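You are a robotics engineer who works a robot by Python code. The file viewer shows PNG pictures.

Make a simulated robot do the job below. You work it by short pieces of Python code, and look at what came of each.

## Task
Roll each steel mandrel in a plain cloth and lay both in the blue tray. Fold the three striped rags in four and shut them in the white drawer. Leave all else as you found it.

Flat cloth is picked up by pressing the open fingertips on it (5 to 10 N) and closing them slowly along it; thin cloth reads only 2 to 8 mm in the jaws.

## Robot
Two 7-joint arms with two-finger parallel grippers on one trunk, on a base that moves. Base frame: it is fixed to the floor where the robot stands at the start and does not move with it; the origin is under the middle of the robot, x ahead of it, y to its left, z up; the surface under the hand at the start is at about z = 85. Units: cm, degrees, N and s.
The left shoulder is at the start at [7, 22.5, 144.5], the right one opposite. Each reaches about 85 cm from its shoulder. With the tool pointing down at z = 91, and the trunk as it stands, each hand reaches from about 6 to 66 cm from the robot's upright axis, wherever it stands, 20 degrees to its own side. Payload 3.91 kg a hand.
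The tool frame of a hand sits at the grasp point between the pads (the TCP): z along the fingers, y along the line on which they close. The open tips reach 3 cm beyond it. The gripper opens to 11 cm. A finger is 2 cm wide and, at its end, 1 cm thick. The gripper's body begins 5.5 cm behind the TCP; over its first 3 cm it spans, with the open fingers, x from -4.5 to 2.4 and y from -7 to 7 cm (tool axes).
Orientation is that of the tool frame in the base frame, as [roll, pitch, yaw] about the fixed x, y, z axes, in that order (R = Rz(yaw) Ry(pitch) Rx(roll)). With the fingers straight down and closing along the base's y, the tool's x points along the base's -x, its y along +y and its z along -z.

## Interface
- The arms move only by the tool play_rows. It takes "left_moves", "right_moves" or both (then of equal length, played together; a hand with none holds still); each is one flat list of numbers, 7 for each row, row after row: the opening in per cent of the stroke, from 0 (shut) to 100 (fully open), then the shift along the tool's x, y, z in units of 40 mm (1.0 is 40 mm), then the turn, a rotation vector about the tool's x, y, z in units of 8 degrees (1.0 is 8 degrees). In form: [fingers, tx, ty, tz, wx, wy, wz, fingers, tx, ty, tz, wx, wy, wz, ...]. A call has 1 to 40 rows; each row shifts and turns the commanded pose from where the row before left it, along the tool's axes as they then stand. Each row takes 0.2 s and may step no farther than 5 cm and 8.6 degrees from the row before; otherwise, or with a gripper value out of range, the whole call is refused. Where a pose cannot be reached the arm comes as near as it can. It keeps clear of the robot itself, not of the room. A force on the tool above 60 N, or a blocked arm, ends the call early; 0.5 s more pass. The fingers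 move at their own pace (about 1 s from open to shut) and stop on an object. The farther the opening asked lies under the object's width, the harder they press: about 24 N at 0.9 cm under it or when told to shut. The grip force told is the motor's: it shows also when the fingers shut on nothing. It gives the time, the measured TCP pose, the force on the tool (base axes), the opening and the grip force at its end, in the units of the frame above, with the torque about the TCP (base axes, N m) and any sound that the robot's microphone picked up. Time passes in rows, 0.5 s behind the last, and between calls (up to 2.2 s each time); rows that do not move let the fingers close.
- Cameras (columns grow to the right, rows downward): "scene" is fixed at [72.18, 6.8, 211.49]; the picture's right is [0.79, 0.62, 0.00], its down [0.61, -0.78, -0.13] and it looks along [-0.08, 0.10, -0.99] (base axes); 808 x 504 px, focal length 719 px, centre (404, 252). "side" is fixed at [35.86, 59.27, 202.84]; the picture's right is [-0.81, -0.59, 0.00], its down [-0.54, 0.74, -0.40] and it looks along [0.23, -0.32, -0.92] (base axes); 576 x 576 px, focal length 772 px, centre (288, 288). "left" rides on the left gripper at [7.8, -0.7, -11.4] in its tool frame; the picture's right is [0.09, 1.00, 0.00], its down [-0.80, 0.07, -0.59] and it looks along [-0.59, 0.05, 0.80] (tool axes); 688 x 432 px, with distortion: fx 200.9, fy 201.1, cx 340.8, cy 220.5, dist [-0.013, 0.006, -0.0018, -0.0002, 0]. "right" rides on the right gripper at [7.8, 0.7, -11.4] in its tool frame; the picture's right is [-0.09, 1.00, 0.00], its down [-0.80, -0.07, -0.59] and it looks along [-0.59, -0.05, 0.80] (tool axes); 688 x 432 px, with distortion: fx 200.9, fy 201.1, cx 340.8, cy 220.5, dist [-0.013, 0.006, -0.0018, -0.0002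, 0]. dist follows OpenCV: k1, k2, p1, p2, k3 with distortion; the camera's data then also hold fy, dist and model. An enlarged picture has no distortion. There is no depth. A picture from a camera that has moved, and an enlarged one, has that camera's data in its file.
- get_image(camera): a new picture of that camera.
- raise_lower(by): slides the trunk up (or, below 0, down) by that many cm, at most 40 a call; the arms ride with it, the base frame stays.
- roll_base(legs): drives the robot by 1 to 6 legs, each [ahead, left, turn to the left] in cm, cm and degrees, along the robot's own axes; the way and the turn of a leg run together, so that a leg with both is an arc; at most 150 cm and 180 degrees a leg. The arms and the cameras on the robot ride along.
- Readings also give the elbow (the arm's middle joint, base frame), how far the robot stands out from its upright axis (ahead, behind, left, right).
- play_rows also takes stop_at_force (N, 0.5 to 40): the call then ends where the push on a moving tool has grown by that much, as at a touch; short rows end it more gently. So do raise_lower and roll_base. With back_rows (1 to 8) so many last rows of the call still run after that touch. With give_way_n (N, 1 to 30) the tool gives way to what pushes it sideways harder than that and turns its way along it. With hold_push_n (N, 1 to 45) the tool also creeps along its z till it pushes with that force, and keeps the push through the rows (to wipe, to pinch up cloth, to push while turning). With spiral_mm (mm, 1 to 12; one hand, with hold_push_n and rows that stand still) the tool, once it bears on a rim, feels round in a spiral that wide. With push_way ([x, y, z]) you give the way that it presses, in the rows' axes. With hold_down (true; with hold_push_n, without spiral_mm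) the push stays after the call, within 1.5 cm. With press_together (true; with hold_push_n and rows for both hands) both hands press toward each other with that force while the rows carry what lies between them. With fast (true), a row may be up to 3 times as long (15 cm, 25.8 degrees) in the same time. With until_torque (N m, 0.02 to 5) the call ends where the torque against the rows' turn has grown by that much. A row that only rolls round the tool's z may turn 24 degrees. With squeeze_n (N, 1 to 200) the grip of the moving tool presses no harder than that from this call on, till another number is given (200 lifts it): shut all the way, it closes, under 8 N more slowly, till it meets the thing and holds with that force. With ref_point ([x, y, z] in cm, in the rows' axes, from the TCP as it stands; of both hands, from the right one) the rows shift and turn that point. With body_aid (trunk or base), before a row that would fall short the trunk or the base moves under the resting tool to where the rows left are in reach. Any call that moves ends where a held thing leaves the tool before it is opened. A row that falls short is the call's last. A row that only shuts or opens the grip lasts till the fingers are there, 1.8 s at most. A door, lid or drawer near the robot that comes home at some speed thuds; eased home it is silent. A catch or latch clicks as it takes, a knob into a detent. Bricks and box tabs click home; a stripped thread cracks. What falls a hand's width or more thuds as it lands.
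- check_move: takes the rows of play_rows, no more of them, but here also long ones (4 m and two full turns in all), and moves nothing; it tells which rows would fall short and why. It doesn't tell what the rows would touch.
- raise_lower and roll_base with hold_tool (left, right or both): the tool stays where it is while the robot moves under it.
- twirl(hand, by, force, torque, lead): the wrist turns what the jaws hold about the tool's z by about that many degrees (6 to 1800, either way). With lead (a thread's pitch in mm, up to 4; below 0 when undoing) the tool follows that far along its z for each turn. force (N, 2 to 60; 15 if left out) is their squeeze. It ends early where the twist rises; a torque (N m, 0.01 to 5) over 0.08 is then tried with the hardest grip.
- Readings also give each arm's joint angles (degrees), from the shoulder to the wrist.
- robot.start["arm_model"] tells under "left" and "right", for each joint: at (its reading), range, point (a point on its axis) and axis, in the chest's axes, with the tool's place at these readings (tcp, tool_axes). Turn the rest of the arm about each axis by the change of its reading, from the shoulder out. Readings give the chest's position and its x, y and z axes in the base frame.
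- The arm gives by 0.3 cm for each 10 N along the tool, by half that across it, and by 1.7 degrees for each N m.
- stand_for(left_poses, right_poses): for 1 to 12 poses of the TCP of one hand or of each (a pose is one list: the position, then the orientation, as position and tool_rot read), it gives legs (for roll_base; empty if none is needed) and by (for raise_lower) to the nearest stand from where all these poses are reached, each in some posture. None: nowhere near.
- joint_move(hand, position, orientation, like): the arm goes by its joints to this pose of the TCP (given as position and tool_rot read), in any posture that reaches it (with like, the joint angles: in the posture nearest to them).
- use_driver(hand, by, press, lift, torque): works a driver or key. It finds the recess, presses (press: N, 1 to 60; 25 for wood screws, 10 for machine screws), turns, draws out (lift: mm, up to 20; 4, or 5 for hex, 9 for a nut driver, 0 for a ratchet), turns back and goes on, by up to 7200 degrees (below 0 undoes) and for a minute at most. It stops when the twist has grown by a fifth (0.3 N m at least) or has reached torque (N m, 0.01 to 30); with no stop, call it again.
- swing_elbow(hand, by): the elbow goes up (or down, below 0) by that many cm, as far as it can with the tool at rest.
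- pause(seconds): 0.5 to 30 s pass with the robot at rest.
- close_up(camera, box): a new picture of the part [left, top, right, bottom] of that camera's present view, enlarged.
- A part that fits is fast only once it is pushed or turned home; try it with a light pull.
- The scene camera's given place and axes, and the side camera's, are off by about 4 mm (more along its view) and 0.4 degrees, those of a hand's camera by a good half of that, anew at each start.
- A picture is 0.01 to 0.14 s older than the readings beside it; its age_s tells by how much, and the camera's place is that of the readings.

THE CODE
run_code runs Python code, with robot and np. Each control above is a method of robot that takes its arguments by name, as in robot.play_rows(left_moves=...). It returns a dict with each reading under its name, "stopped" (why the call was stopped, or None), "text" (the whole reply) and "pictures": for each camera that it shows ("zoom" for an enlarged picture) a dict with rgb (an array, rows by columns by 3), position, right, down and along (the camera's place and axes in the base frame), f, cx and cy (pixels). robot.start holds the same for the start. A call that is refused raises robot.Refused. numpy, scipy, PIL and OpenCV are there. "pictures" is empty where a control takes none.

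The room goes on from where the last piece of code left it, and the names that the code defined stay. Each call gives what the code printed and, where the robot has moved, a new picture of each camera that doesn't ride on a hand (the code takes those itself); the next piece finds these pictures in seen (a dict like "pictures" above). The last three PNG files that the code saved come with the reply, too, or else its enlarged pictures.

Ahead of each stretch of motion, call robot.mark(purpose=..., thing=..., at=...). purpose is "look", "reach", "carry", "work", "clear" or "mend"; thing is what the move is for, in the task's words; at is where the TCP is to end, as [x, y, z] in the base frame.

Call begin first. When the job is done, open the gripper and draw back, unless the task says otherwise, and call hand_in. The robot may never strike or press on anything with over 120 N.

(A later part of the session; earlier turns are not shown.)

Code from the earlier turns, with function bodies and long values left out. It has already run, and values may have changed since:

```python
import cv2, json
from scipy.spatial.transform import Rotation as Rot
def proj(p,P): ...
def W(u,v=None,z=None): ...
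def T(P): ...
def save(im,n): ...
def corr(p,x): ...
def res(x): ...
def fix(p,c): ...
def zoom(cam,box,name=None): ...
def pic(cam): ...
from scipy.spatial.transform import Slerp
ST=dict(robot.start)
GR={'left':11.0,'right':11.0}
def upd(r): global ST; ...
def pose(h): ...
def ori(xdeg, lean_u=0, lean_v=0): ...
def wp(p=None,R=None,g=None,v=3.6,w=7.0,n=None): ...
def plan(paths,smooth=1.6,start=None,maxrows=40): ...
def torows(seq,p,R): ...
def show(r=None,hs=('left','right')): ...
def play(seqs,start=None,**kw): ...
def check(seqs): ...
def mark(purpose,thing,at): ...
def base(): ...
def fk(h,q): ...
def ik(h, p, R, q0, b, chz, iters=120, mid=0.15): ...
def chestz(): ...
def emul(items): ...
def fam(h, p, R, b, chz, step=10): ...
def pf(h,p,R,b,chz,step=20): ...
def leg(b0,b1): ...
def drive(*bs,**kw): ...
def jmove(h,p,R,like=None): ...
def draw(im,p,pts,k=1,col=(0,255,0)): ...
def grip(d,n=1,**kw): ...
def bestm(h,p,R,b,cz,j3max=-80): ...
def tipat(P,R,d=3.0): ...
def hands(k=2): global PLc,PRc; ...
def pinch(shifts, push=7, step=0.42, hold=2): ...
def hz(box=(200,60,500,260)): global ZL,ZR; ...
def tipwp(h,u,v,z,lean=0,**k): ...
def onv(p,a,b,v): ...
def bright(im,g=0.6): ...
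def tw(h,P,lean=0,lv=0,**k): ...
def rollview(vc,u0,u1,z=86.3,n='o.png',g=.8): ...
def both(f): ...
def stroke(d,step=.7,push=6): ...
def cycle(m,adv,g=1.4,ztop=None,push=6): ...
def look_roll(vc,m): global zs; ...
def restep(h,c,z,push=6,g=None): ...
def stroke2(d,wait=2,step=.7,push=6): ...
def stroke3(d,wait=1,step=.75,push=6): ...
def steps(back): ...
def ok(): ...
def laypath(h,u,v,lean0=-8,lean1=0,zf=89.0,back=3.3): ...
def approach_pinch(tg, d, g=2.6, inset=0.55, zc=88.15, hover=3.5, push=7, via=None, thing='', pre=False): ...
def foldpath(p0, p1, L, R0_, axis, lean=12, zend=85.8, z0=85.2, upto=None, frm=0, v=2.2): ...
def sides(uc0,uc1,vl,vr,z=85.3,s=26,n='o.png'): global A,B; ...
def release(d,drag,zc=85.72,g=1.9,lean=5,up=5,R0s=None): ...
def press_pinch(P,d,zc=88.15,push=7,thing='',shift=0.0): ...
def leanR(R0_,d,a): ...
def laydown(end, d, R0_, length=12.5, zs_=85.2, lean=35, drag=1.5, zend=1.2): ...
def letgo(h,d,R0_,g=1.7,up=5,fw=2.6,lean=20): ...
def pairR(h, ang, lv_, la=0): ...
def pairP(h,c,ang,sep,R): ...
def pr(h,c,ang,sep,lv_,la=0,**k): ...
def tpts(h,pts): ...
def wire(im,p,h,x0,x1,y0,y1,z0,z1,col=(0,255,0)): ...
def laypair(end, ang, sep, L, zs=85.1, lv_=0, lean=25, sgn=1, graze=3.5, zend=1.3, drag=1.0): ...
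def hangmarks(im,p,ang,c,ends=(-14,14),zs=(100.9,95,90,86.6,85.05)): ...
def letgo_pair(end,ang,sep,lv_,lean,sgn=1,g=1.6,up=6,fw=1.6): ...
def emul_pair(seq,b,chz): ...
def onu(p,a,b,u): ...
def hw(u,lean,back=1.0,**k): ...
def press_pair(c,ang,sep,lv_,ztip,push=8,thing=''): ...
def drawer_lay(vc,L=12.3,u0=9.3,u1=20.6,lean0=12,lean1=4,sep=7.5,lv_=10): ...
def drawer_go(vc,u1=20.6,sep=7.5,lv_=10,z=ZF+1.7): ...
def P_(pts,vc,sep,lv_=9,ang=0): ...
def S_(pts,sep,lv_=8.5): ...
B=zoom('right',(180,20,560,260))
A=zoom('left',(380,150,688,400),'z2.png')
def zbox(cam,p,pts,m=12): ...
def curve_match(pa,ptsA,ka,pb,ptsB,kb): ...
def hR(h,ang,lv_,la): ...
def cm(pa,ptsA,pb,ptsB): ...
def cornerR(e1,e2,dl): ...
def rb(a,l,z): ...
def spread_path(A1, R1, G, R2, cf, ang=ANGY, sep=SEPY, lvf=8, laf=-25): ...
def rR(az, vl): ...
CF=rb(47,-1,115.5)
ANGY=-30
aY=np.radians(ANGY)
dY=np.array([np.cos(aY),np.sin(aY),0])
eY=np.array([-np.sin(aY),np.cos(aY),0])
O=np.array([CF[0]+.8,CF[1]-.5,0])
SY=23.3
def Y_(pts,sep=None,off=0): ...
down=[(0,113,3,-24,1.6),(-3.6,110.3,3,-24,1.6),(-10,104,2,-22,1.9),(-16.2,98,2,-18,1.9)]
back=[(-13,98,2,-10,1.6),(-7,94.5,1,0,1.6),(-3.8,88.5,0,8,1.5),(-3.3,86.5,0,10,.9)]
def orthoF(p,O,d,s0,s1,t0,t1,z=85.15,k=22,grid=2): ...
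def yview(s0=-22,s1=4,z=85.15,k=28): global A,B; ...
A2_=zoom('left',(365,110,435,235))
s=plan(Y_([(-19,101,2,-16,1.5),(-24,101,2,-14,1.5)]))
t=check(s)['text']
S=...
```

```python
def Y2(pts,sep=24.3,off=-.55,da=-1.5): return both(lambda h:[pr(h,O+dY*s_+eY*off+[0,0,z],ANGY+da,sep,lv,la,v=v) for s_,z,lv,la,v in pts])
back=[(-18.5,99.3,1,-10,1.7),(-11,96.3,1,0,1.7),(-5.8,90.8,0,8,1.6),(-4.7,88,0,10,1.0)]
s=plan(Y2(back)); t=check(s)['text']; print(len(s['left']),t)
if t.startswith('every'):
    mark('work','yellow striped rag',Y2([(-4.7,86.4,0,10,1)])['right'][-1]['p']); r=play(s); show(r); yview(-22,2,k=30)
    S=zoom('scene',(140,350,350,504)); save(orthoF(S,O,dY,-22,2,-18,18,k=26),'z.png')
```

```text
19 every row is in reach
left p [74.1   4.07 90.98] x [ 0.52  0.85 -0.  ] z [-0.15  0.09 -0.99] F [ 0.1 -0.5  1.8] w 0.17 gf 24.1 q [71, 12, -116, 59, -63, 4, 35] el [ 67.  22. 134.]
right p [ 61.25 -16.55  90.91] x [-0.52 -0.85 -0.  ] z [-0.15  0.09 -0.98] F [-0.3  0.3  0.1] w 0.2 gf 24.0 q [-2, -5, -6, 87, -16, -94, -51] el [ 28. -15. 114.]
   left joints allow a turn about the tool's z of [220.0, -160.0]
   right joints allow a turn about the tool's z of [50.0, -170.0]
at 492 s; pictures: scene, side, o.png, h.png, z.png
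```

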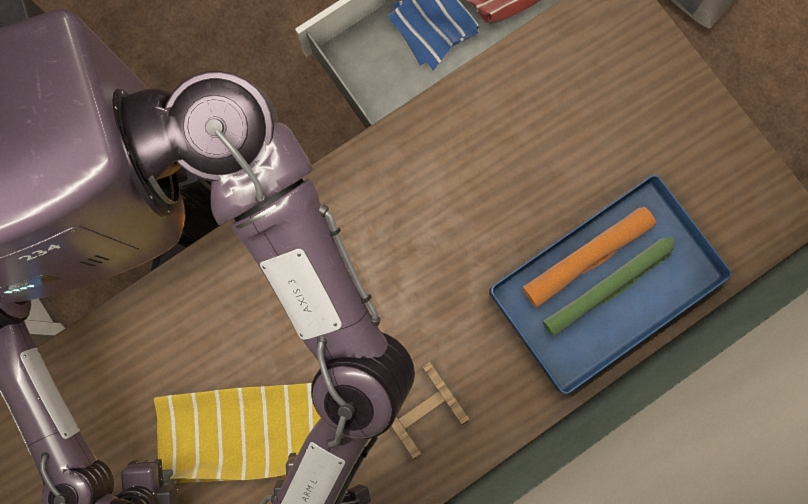

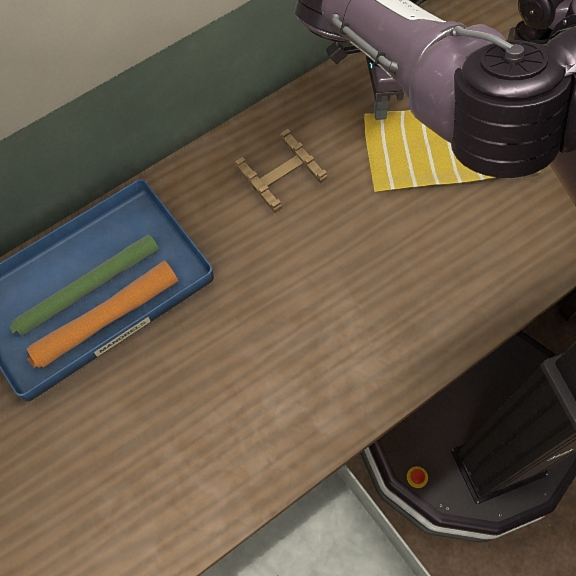

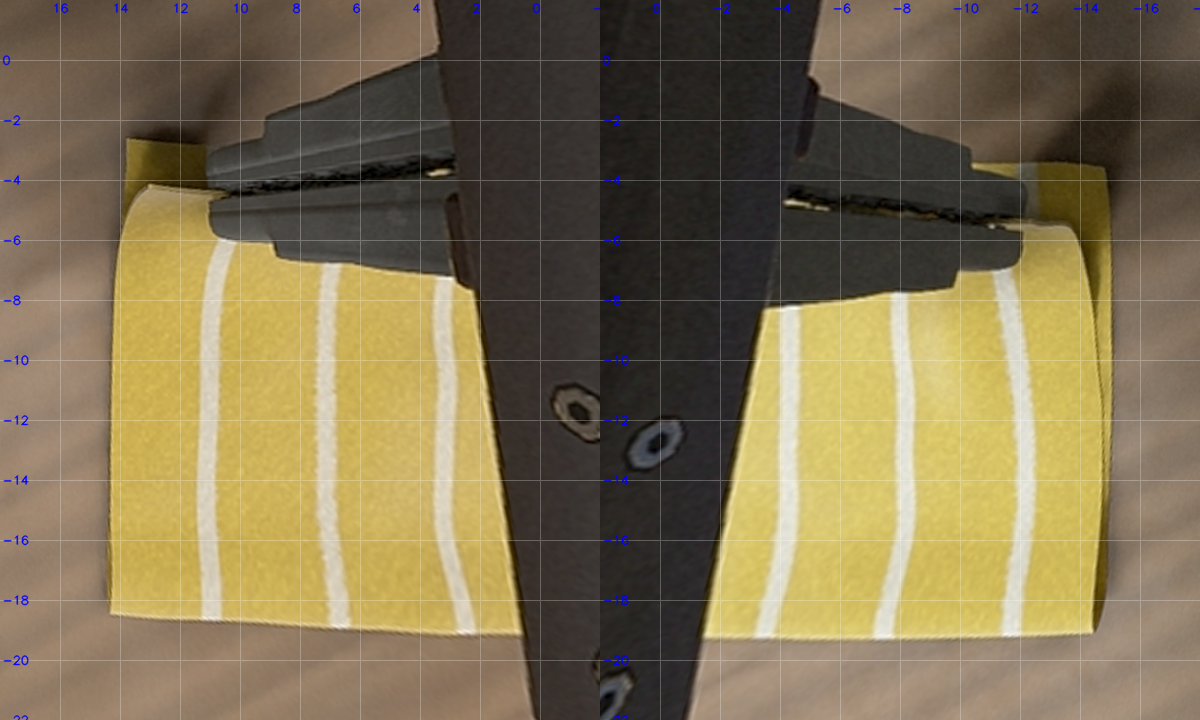

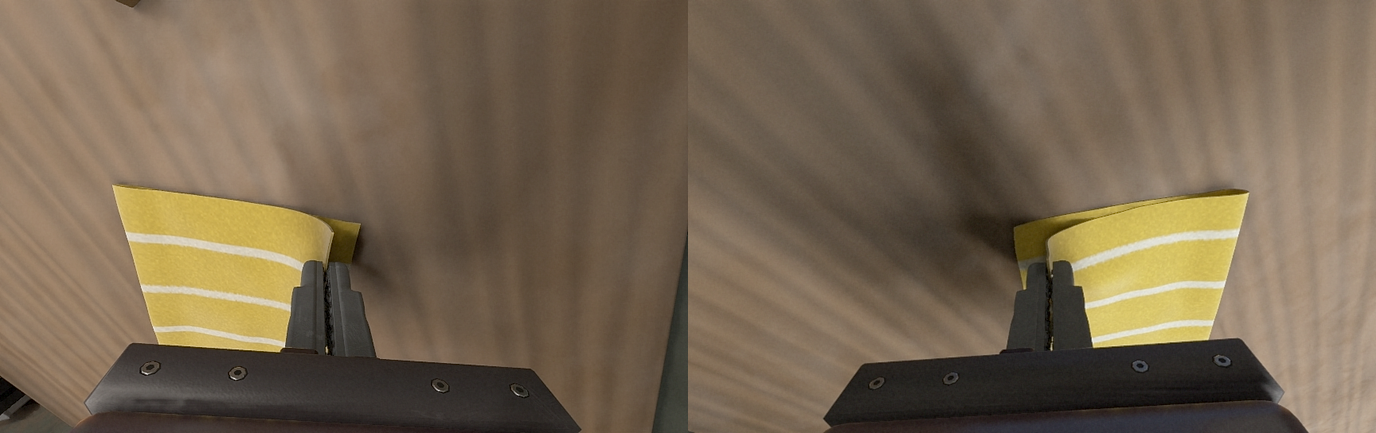

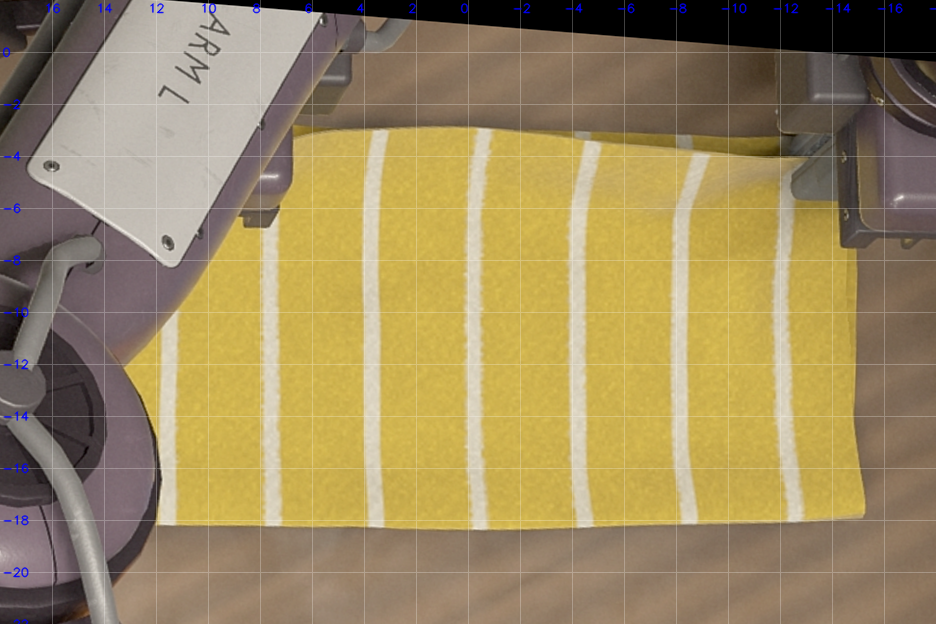

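```python
P=Y2([(-3.9,86.4,0,14,.8)])
def Y3(h,s_,z,la,**k): return pr(h,O+dY*s_+eY*-.55+[0,0,z],ANGY-1.5,24.3,0,la,**k)
for h in P: P[h]+=[Y3(h,-3.8,86.4,14,g=1.2,n=2),Y3(h,-3.3,86.7,12,g=1.7,n=2),Y3(h,-2.3,88.8,6,v=1.1),Y3(h,-2.5,92,0,v=2)]
s=plan(P); t=check(s)['text']; print(len(s['left']),t)
if t.startswith('every'):
    r=play(s); show(r); yview(-22,2,k=30)
    S=zoom('scene',(140,350,350,504)); save(orthoF(S,O,dY,-22,2,-18,18,k=26),'z.png')
```

```text
12 every row is in reach
left p [75.41  3.22 95.03] x [ 0.52  0.85 -0.  ] z [-0.  0. -1.] F [ 0.7 -0.3  0.4] w 1.59 gf 0.0 q [76, 20, -115, 75, -58, -5, 41] el [ 68.  26. 137.]
right p [ 62.81 -17.37  95.  ] x [-0.52 -0.85  0.  ] z [-0.01  0.   -1.  ] F [ 1.5 -0.4 -1. ] w 1.57 gf 0.1 q [-4, 0, -12, 96, -15, -93, -47] el [ 27. -17. 114.]
   left joints allow a turn about the tool's z of [230.0, -150.0]
   right joints allow a turn about the tool's z of [290.0, -180.0]
at 494 s; pictures: scene, side, o.png, h.png, z.png
```

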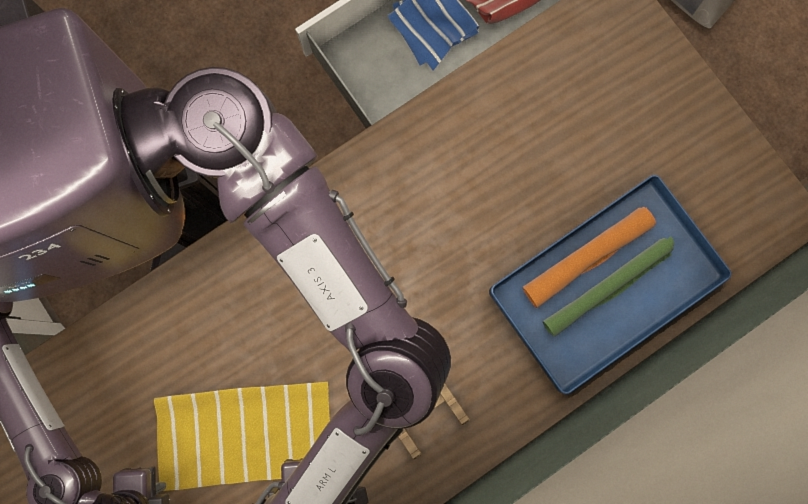

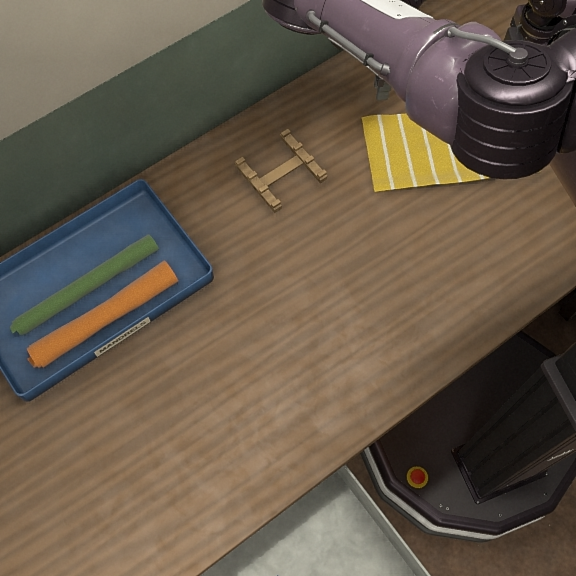

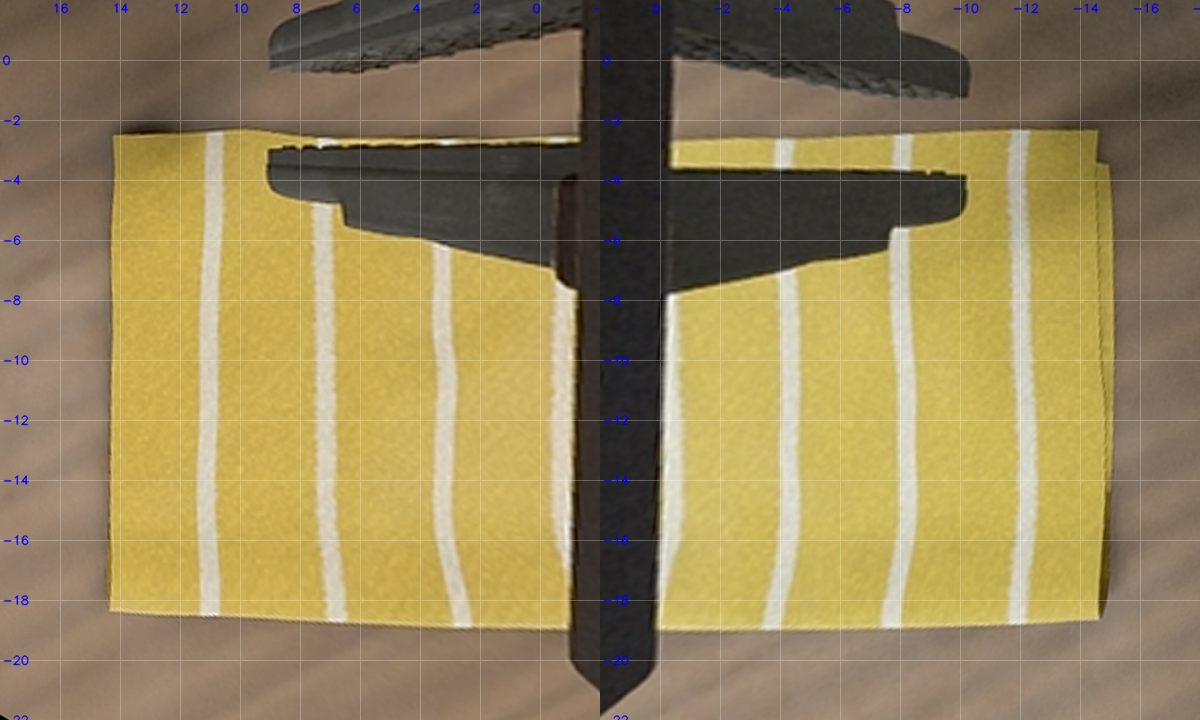

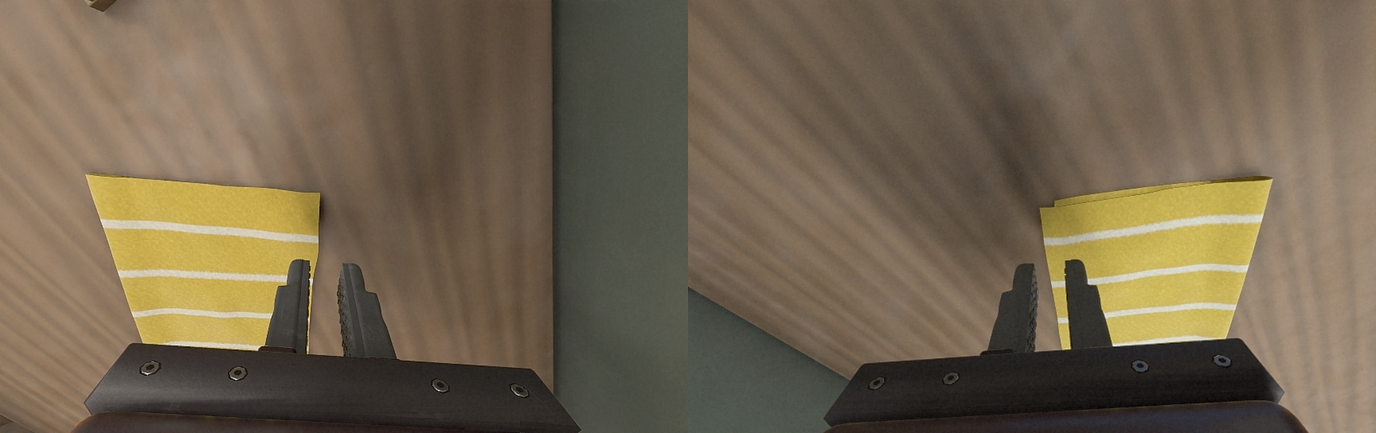

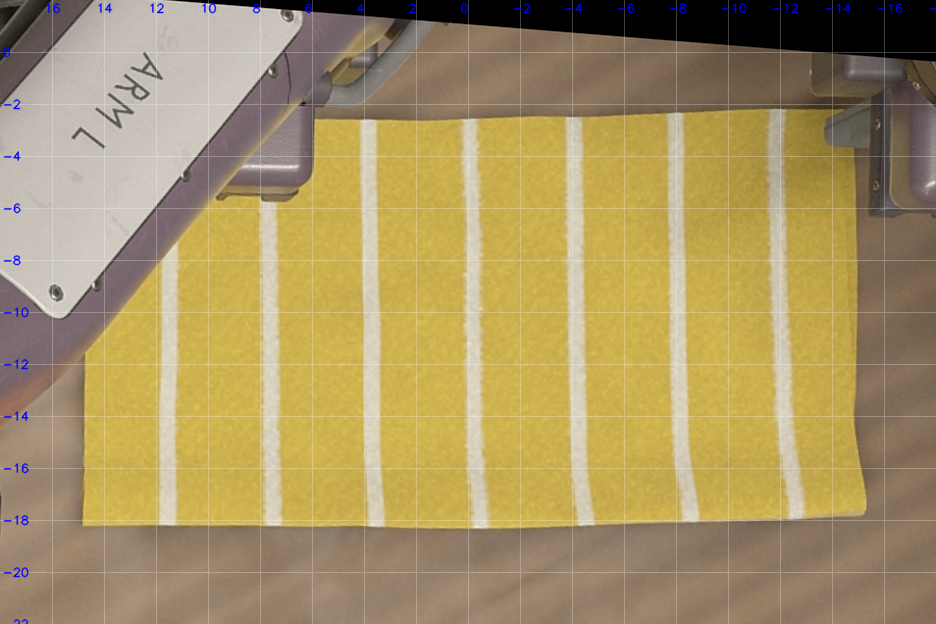

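```python
C2=(O+dY*-10.5+eY*.4)[:2]; A2=ANGY+90; SEP2=10.3; LV2=3.2
path=both(lambda h:[pr(h,(*(C2+dY[:2]*3),93),ANGY+42,19,3,g=5.0),pr(h,(*C2,91),A2-8,12,LV2),pr(h,(*C2,88.8),A2,SEP2,LV2,v=2,w=5),pr(h,(*C2,86.7),A2,SEP2,LV2,v=1.3)])
b=base(); hd=np.radians(b[2]); FW=np.array([np.cos(hd),np.sin(hd),0]); LF=np.array([-np.sin(hd),np.cos(hd),0]); B3=np.array([b[0],b[1],0])
after=both(lambda h:[pr(h,(*C2,85.3),A2,SEP2,LV2),pr(h,(*C2,98),A2-4,SEP2,LV2),pr(h,rb(39,0,99.5),b[2]+20,SEP2,LV2),pr(h,rb(38,-2,99.5),b[2]-30,SEP2,LV2)])
s=plan(both(lambda h:path[h]+after[h])); print(len(s['left']),check(s)['text'][:400])
s=plan(path); t=check(s)['text']; print(len(s['left']),t)
if t.startswith('every'):
    mark('reach','yellow striped rag',path['right'][-1]['p']); r=play(s); show(r); hz((150,70,540,260))
```

```text
36 every row is in reach
17 every row is in reach
left p [58.07  0.54 89.52] x [-0.86  0.5  -0.06] z [ 0.05 -0.02 -1.  ] F [-0.9  0.2  1.7] w 5.13 gf 0.1 q [53, 20, -103, 90, -61, -38, 140] el [ 63.  28. 127.]
right p [67.2  -4.9  89.69] x [ 0.87 -0.5  -0.05] z [-0.05  0.02 -1.  ] F [-0.3 -0.4  0.4] w 4.84 gf 0.1 q [16, -3, -29, 67, -46, -81, -92] el [ 37. -17. 116.]
   left joints allow a turn about the tool's z of [160.0, -150.0]
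   right joints allow a turn about the tool's z of [110.0, -160.0]
at 498 s; pictures: scene, side, h.png
```

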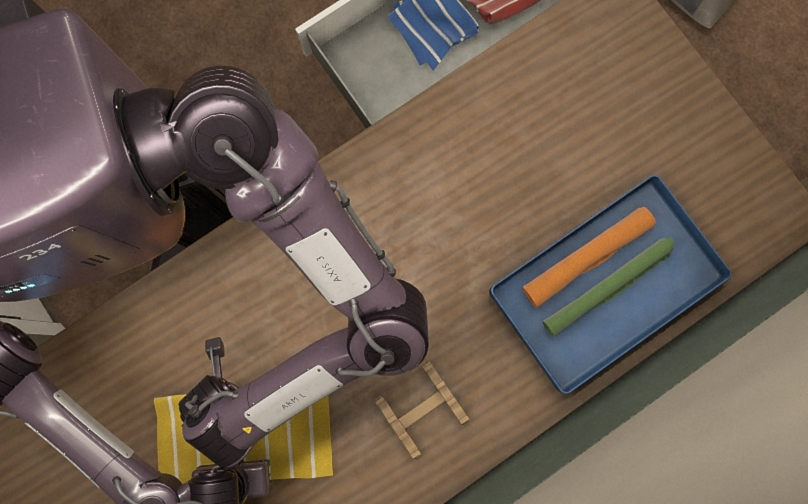

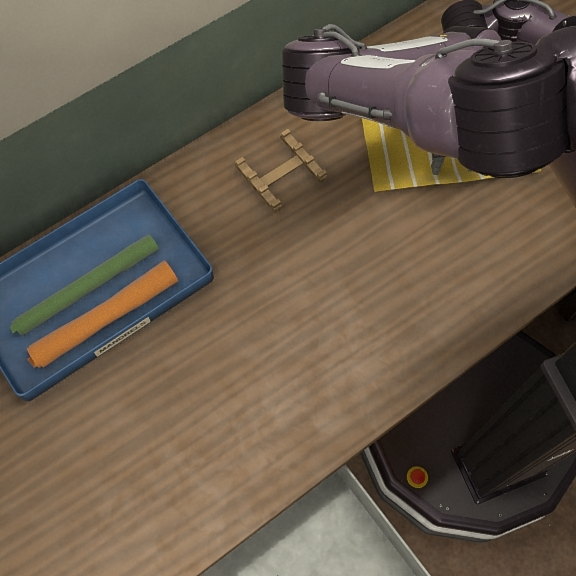

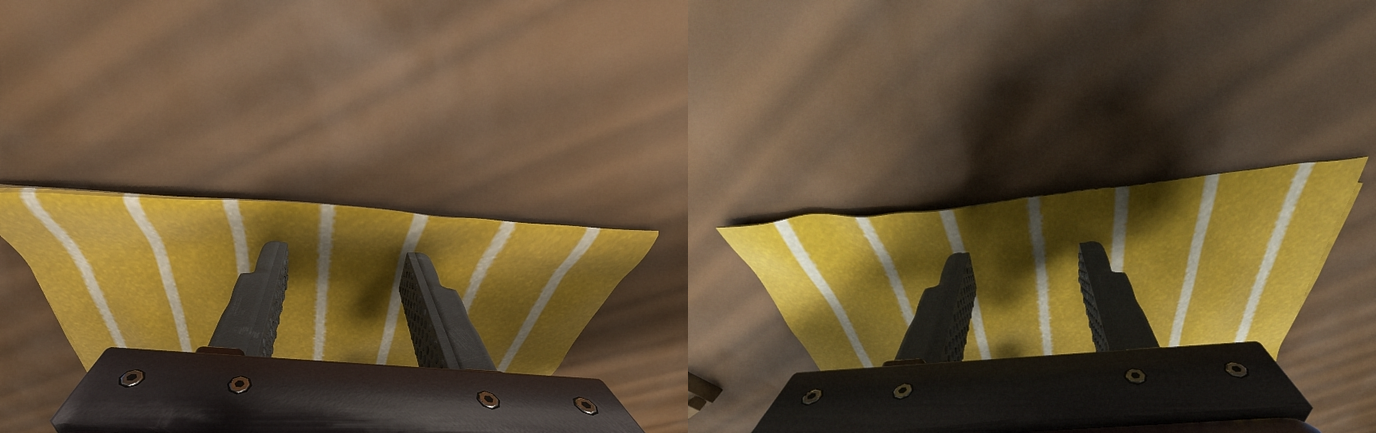

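```python
r=press_pair(C2,A2,SEP2,LV2,85.3,push=8.5,thing='yellow striped rag')
def part_close(g1,push=8.5,step=.42,hs=('left','right')):
    n=int(np.ceil((max(GR[h] for h in hs)-g1)/step)); seqs={}
    for h in hs:
        p,R=pose(h); seqs[h]=[(p,R,GR[h]+(g1-GR[h])*i/n) for i in range(1,n+1)]
    return play(seqs,hold_push_n=push)
r=part_close(3.0); show(r); hz((150,70,540,260))
A=zoom('left',(20,0,660,300)); B=zoom('right',(28,0,668,300)); save(np.vstack([orthoF(B,O,dY,-10,0,-18,18,85.3,30),orthoF(A,O,dY,-21,-11,-18,18,85.5,30)]),'o.png')
```

```text
left p [57.94  0.39 88.3 ] x [-0.86  0.5  -0.05] z [ 0.04 -0.03 -1.  ] F [-0.5  0.8  9.4] w 4.99 gf 0.0 q [52, 20, -103, 88, -58, -37, 137] el [ 62.  28. 126.]
right p [67.36 -4.78 88.26] x [ 0.87 -0.5  -0.05] z [-0.05  0.03 -1.  ] F [-1.1  0.3  7.2] w 4.84 gf 0.0 q [17, -3, -31, 63, -44, -77, -92] el [ 37. -18. 116.]
   left_mean force [-0.26, -0.23, 4.0]
   right_mean force [-1.95, 0.95, 10.96]
   left joints allow a turn about the tool's z of [160.0, -150.0]
   right joints allow a turn about the tool's z of [90.0, -160.0]
left p [57.97  0.41 88.31] x [-0.87  0.49 -0.06] z [ 0.05 -0.03 -1.  ] F [ 2.3 -0.4  7.6] w 3.07 gf 0.8 q [52, 20, -103, 88, -58, -37, 138] el [ 62.  28. 126.]
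right p [67.38 -4.83 88.26] x [ 0.86 -0.5  -0.05] z [-0.04  0.03 -1.  ] F [ 0.7  1.7 10.5] w 2.84 gf 1.5 q [17, -3, -31, 63, -44, -77, -92] el [ 37. -18. 116.]
   left_mean force [0.76, 0.81, 8.39]
   right_mean force [-1.12, -0.13, 8.6]
   left joints allow a turn about the tool's z of [160.0, -150.0]
   right joints allow a turn about the tool's z of [90.0, -160.0]
at 507 s; pictures: scene, side, h.png, o.png
```

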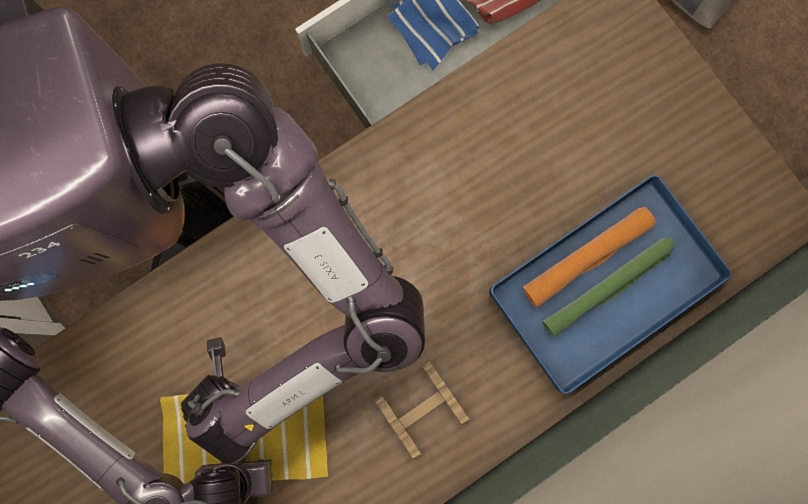

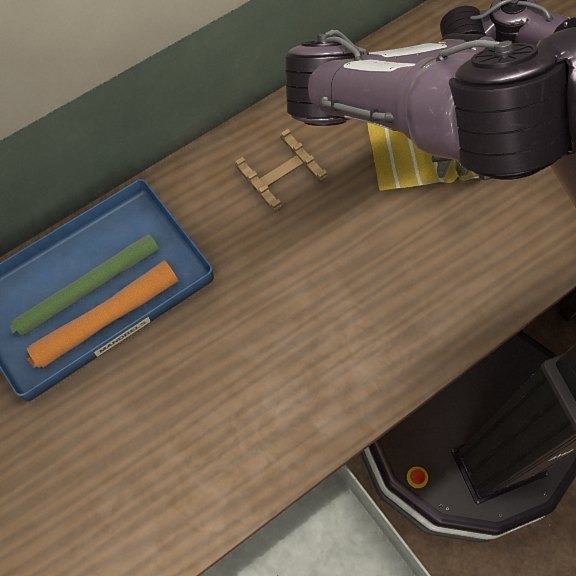

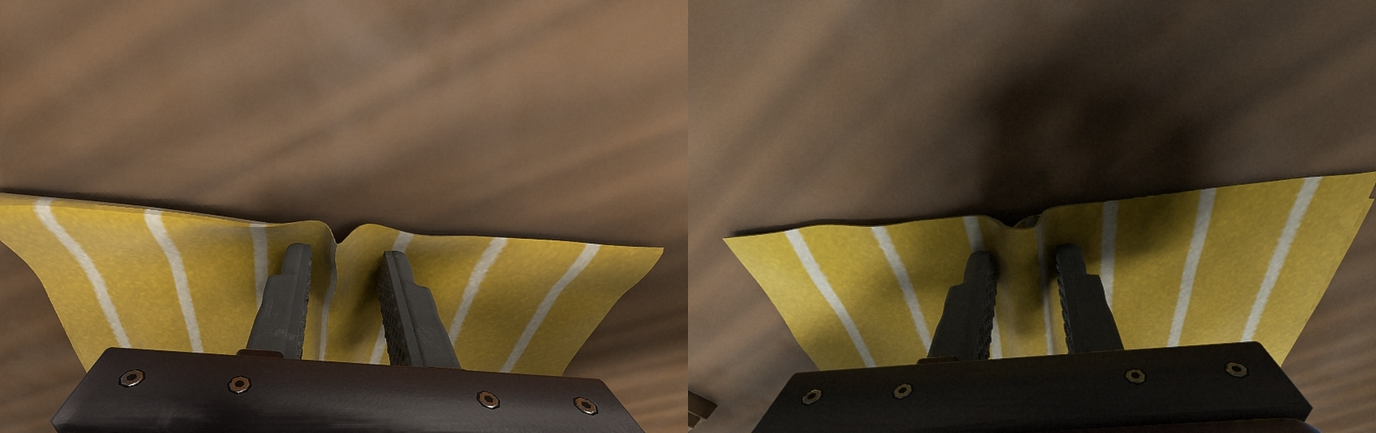

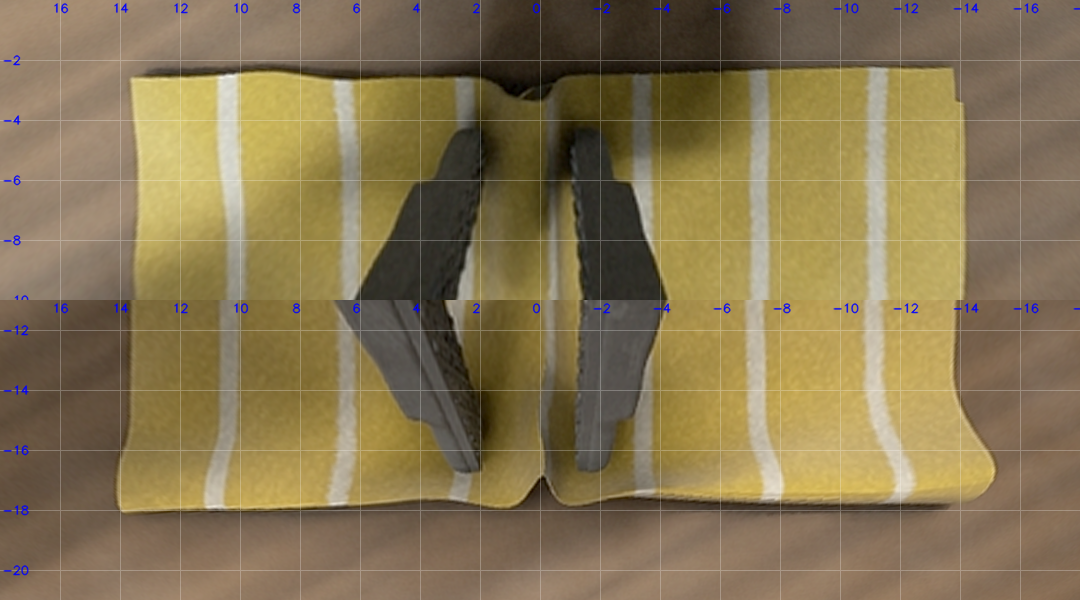

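```python
r=pinch({'left':[0,0,0],'right':[0,0,0]},push=8); show(r)
A=zoom('left',(20,0,660,300)); B=zoom('right',(28,0,668,300)); save(np.vstack([orthoF(B,O,dY,-10,0,-18,18,85.3,30),orthoF(A,O,dY,-21,-11,-18,18,85.5,30)]),'o.png')
if min(ST['left_gripper_width'],ST['right_gripper_width'])>0.15:
    tips=both(lambda h:pose(h)[0]+3*pose(h)[1].as_matrix()[:,2]); cc=(tips['left']+tips['right'])/2; SEPn=np.linalg.norm(tips['left']-tips['right'])-.15; print(cc,SEPn)
    lift=both(lambda h:[pr(h,(cc[0],cc[1],87),A2,SEPn,LV2,v=.8),pr(h,(cc[0],cc[1],97.5),A2-4,SEPn,LV2,v=2),pr(h,rb(39,0,100),b[2]+30,SEPn,LV2+1,v=2.4,w=6),pr(h,rb(38,-2,99.5),b[2]-40,SEPn,LV2+1,w=6.5)])
    s=plan(lift); t=check(s)['text']; print(len(s['left']),t)
    if t.startswith('every'):
        mark('carry','yellow striped rag',(10,61,77.5)); r=play(s); show(r); hz((230,60,460,240))
```

```text
left p [58.01  0.27 88.35] x [-0.87  0.5  -0.06] z [ 0.05 -0.03 -1.  ] F [ 1.9 -0.4  8.3] w 0.81 gf 11.6 q [52, 19, -103, 88, -58, -38, 138] el [ 62.  28. 126.]
right p [67.37 -4.77 88.27] x [ 0.86 -0.5  -0.05] z [-0.04  0.03 -1.  ] F [-1.8 -0.2  8.3] w 1.07 gf 16.3 q [17, -3, -31, 63, -44, -77, -91] el [ 37. -18. 116.]
   left_mean force [1.35, -0.81, 8.26]
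   right_mean force [-1.08, 0.5, 8.27]
   left joints allow a turn about the tool's z of [160.0, -150.0]
   right joints allow a turn about the tool's z of [90.0, -160.0]
[62.69853448 -2.24489977 85.31440596] 10.154636151932374
27 every row is in reach
left p [ 66.07  -2.79 102.29] x [ 0.82  0.56 -0.07] z [-0.06 -0.04 -1.  ] F [1.1 0.9 1. ] w 0.29 gf 24.2 q [82, 17, -110, 93, -65, -6, 36] el [ 68.  25. 140.]
right p [ 57.37  -9.12 102.34] x [-0.82 -0.57 -0.07] z [ 0.05  0.05 -1.  ] F [ 1.7 -1.1 -0.9] w 0.26 gf 23.9 q [-7, 12, -39, 116, 30, -101, -39] el [ 23. -22. 115.]
   left joints allow a turn about the tool's z of [160.0, -140.0]
   right joints allow a turn about the tool's z of [0.0, -170.0]
at 525 s; pictures: scene, side, o.png, h.png
```

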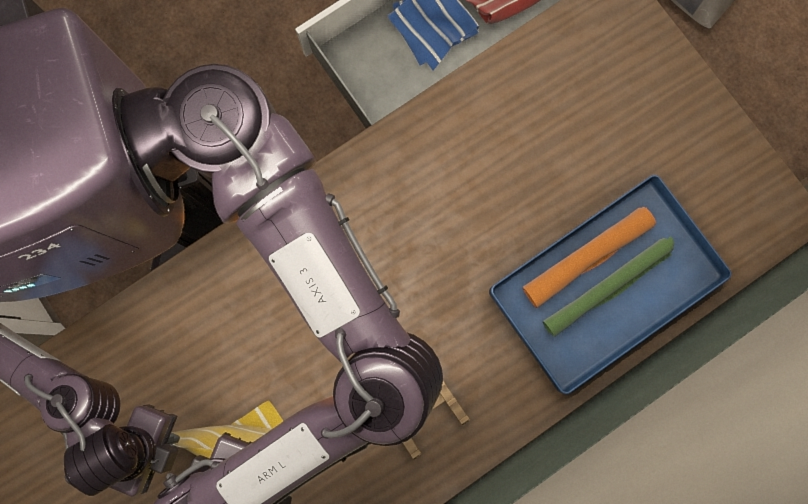

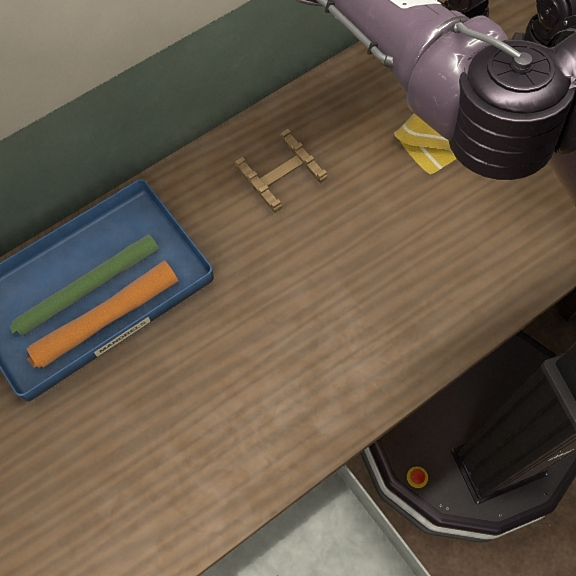

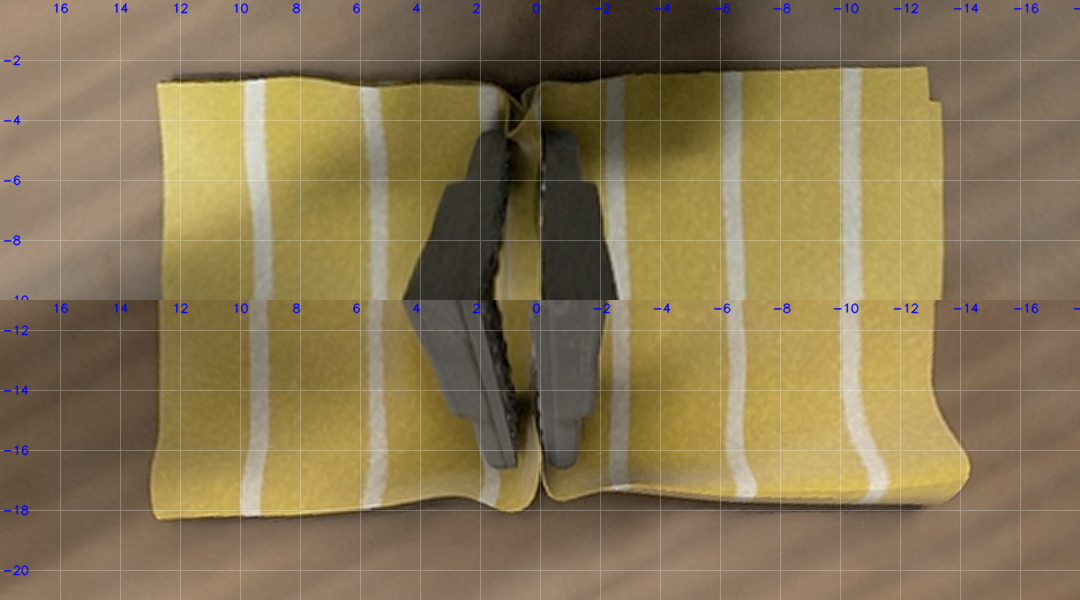

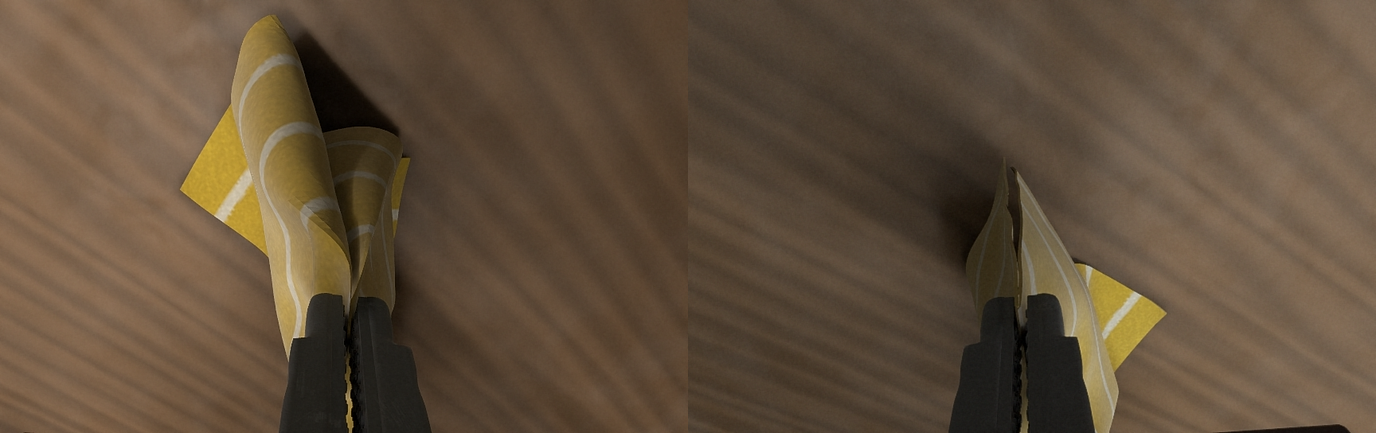

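```python
S=zoom('scene',(150,385,310,485),'z.png'); D_=zoom('side',(380,100,470,190),'z2.png')
HL=zoom('left',(250,55,400,205)); HR=zoom('right',(290,100,440,230)); save(bright(np.hstack([HL['rgb'],HR['rgb']]),.55),'h.png')
```

```text
at 525 s; pictures: z.png, z2.png, h.png
```

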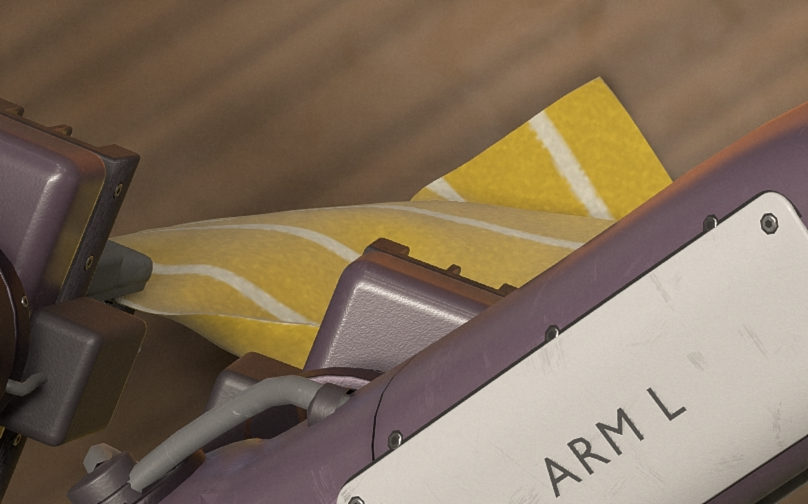

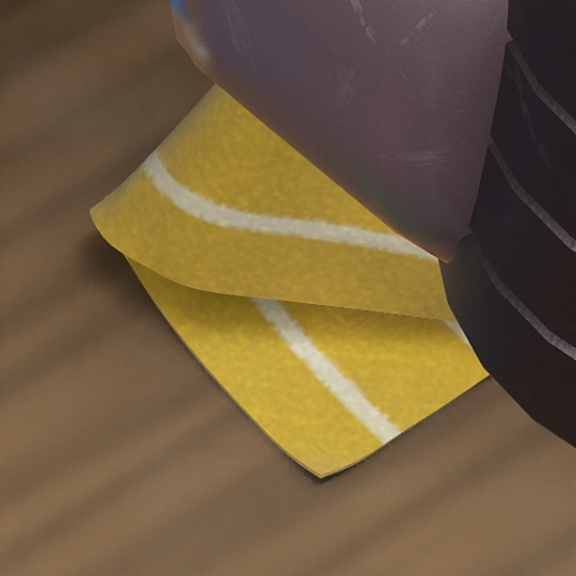

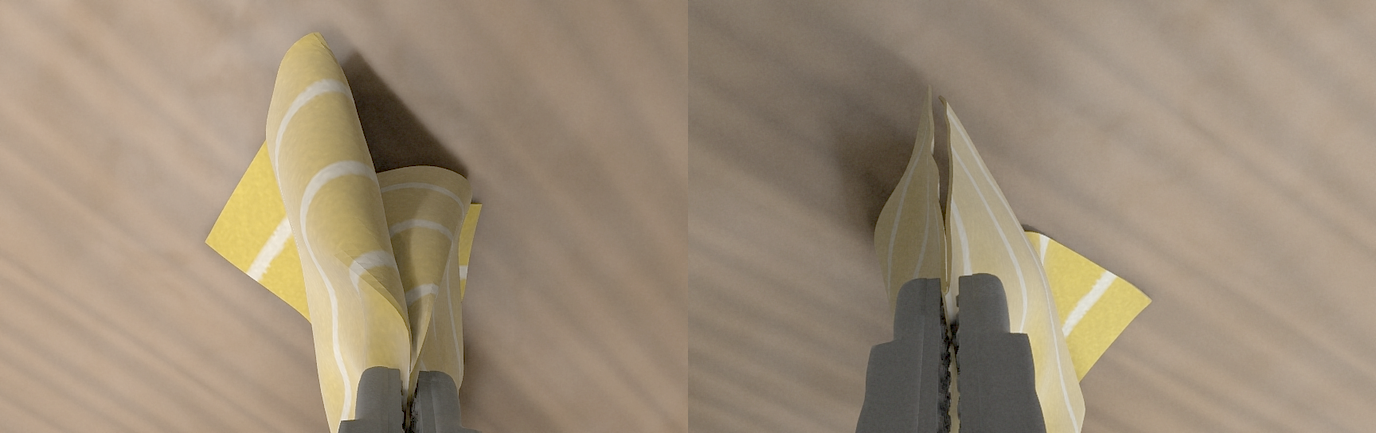

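```python
pL,RL=pose('left'); pR,RR=pose('right'); tL=pL+3*RL.as_matrix()[:,2]; tR=pR+3*RR.as_matrix()[:,2]; xR=RR.as_matrix()[:,0]
RLn=pairR('left',b[2]-15,0,-12); AL=rb(45,6,118.5)
RRn=rR(232,66); TRn=rb(34,-12,98)
path={'left':[wp(pL,RL,n=3),wp(pL+[0,0,1.5],RL,n=2),wp(tipat((AL+tL)/2+[0,0,1],RL),RL,v=2.2),wp(tipat(AL,RLn),RLn,v=2)],
      'right':[wp(pR,RR,g=2.2,n=3),wp(pR+xR*2.5+[0,0,3.5],RR,g=2.6,n=2),wp(tipat(tR+xR*8+[0,0,1],rR(225,35)),rR(225,35),g=3.5),wp(tipat(TRn,RRn),RRn)]}
s=plan(path); t=check(s)['text']; print(len(s['left']),t)
if t.startswith('every'):
    mark('mend','yellow striped rag',tipat(AL,RLn)); r=play(s); r=upd(robot.pause(seconds=1)); show(r); hands(2)
```

```text
16 right hand would fall short: row 5, 9, 10, 11, 12, 13, 14, 15, 16 (row 5: the arm would meet the robot's body; short by 1.6 cm and 0.0 degrees; another posture of the arm reaches the last pose; with body_aid the robot looks for a place from which the rows are in reach)
at 525 s; pictures: scene, side
```

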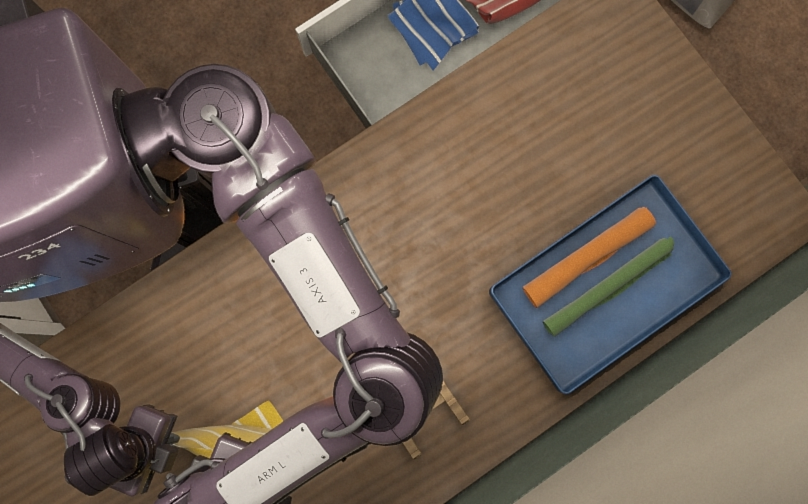

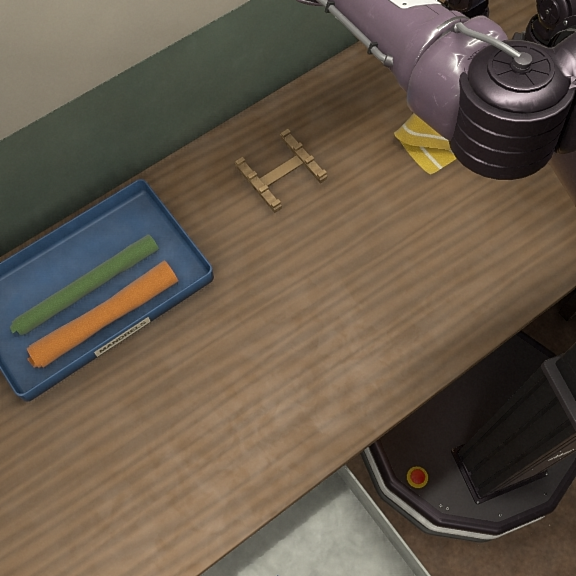

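```python
AL=rb(52,2,118.5); RLn=pairR('left',b[2]-15,0,-15)
for az,TRn in ((195,rb(41,-4,99)),(185,rb(41,-3,99)),(175,rb(41,0,99)),(205,rb(43,-6,99))):
    RRn=rR(az,64); Rm=Slerp([0,1],Rot.concatenate([RR,RRn]))(.4)
    path={'left':[wp(pL,RL,n=3),wp(pL+FW*1.5+[0,0,2],RL,n=2),wp(tipat((AL+tL)/2+FW*3+[0,0,1],RL),RL,v=2.2),wp(tipat(AL,RLn),RLn,v=2)],
      'right':[wp(pR,RR,g=2.4,n=3),wp(pR+xR*1.0,RR,g=2.8,n=2),wp(tipat(tR+xR*2+FW*1,Rm),Rm,g=3.5),wp(tipat(TRn,RRn),RRn)]}
    s=plan(path); t=check(s)['text']; print(az,len(s['left']),t[:200])
    if t.startswith('every'): break
if t.startswith('every'):
    mark('mend','yellow striped rag',tipat(AL,RLn)); r=play(s); r=upd(robot.pause(seconds=1)); show(r); hands(2)
```

```text
195 18 every row is in reach
left p [ 75.78  -5.33 121.33] x [ 0.51  0.86 -0.  ] z [ 0.22 -0.13 -0.97] F [-0.4 -0.2  1.1] w 0.29 gf 23.9 q [108, 19, -107, 98, -70, 2, 64] el [ 67.  26. 153.]
right p [ 61.5   -9.38 100.23] x [-0.42 -0.12 -0.9 ] z [ 0.87  0.23 -0.44] F [ 1.7 -0.4  1.1] w 3.6 gf 0.1 q [-38, -5, -7, 112, -22, -15, -15] el [ 11. -10. 120.]
   left_mean force [-0.26, -0.11, 1.05]
   right_mean force [1.56, -1.06, 1.16]
at 533 s; pictures: scene, side, l.png, r.png
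```

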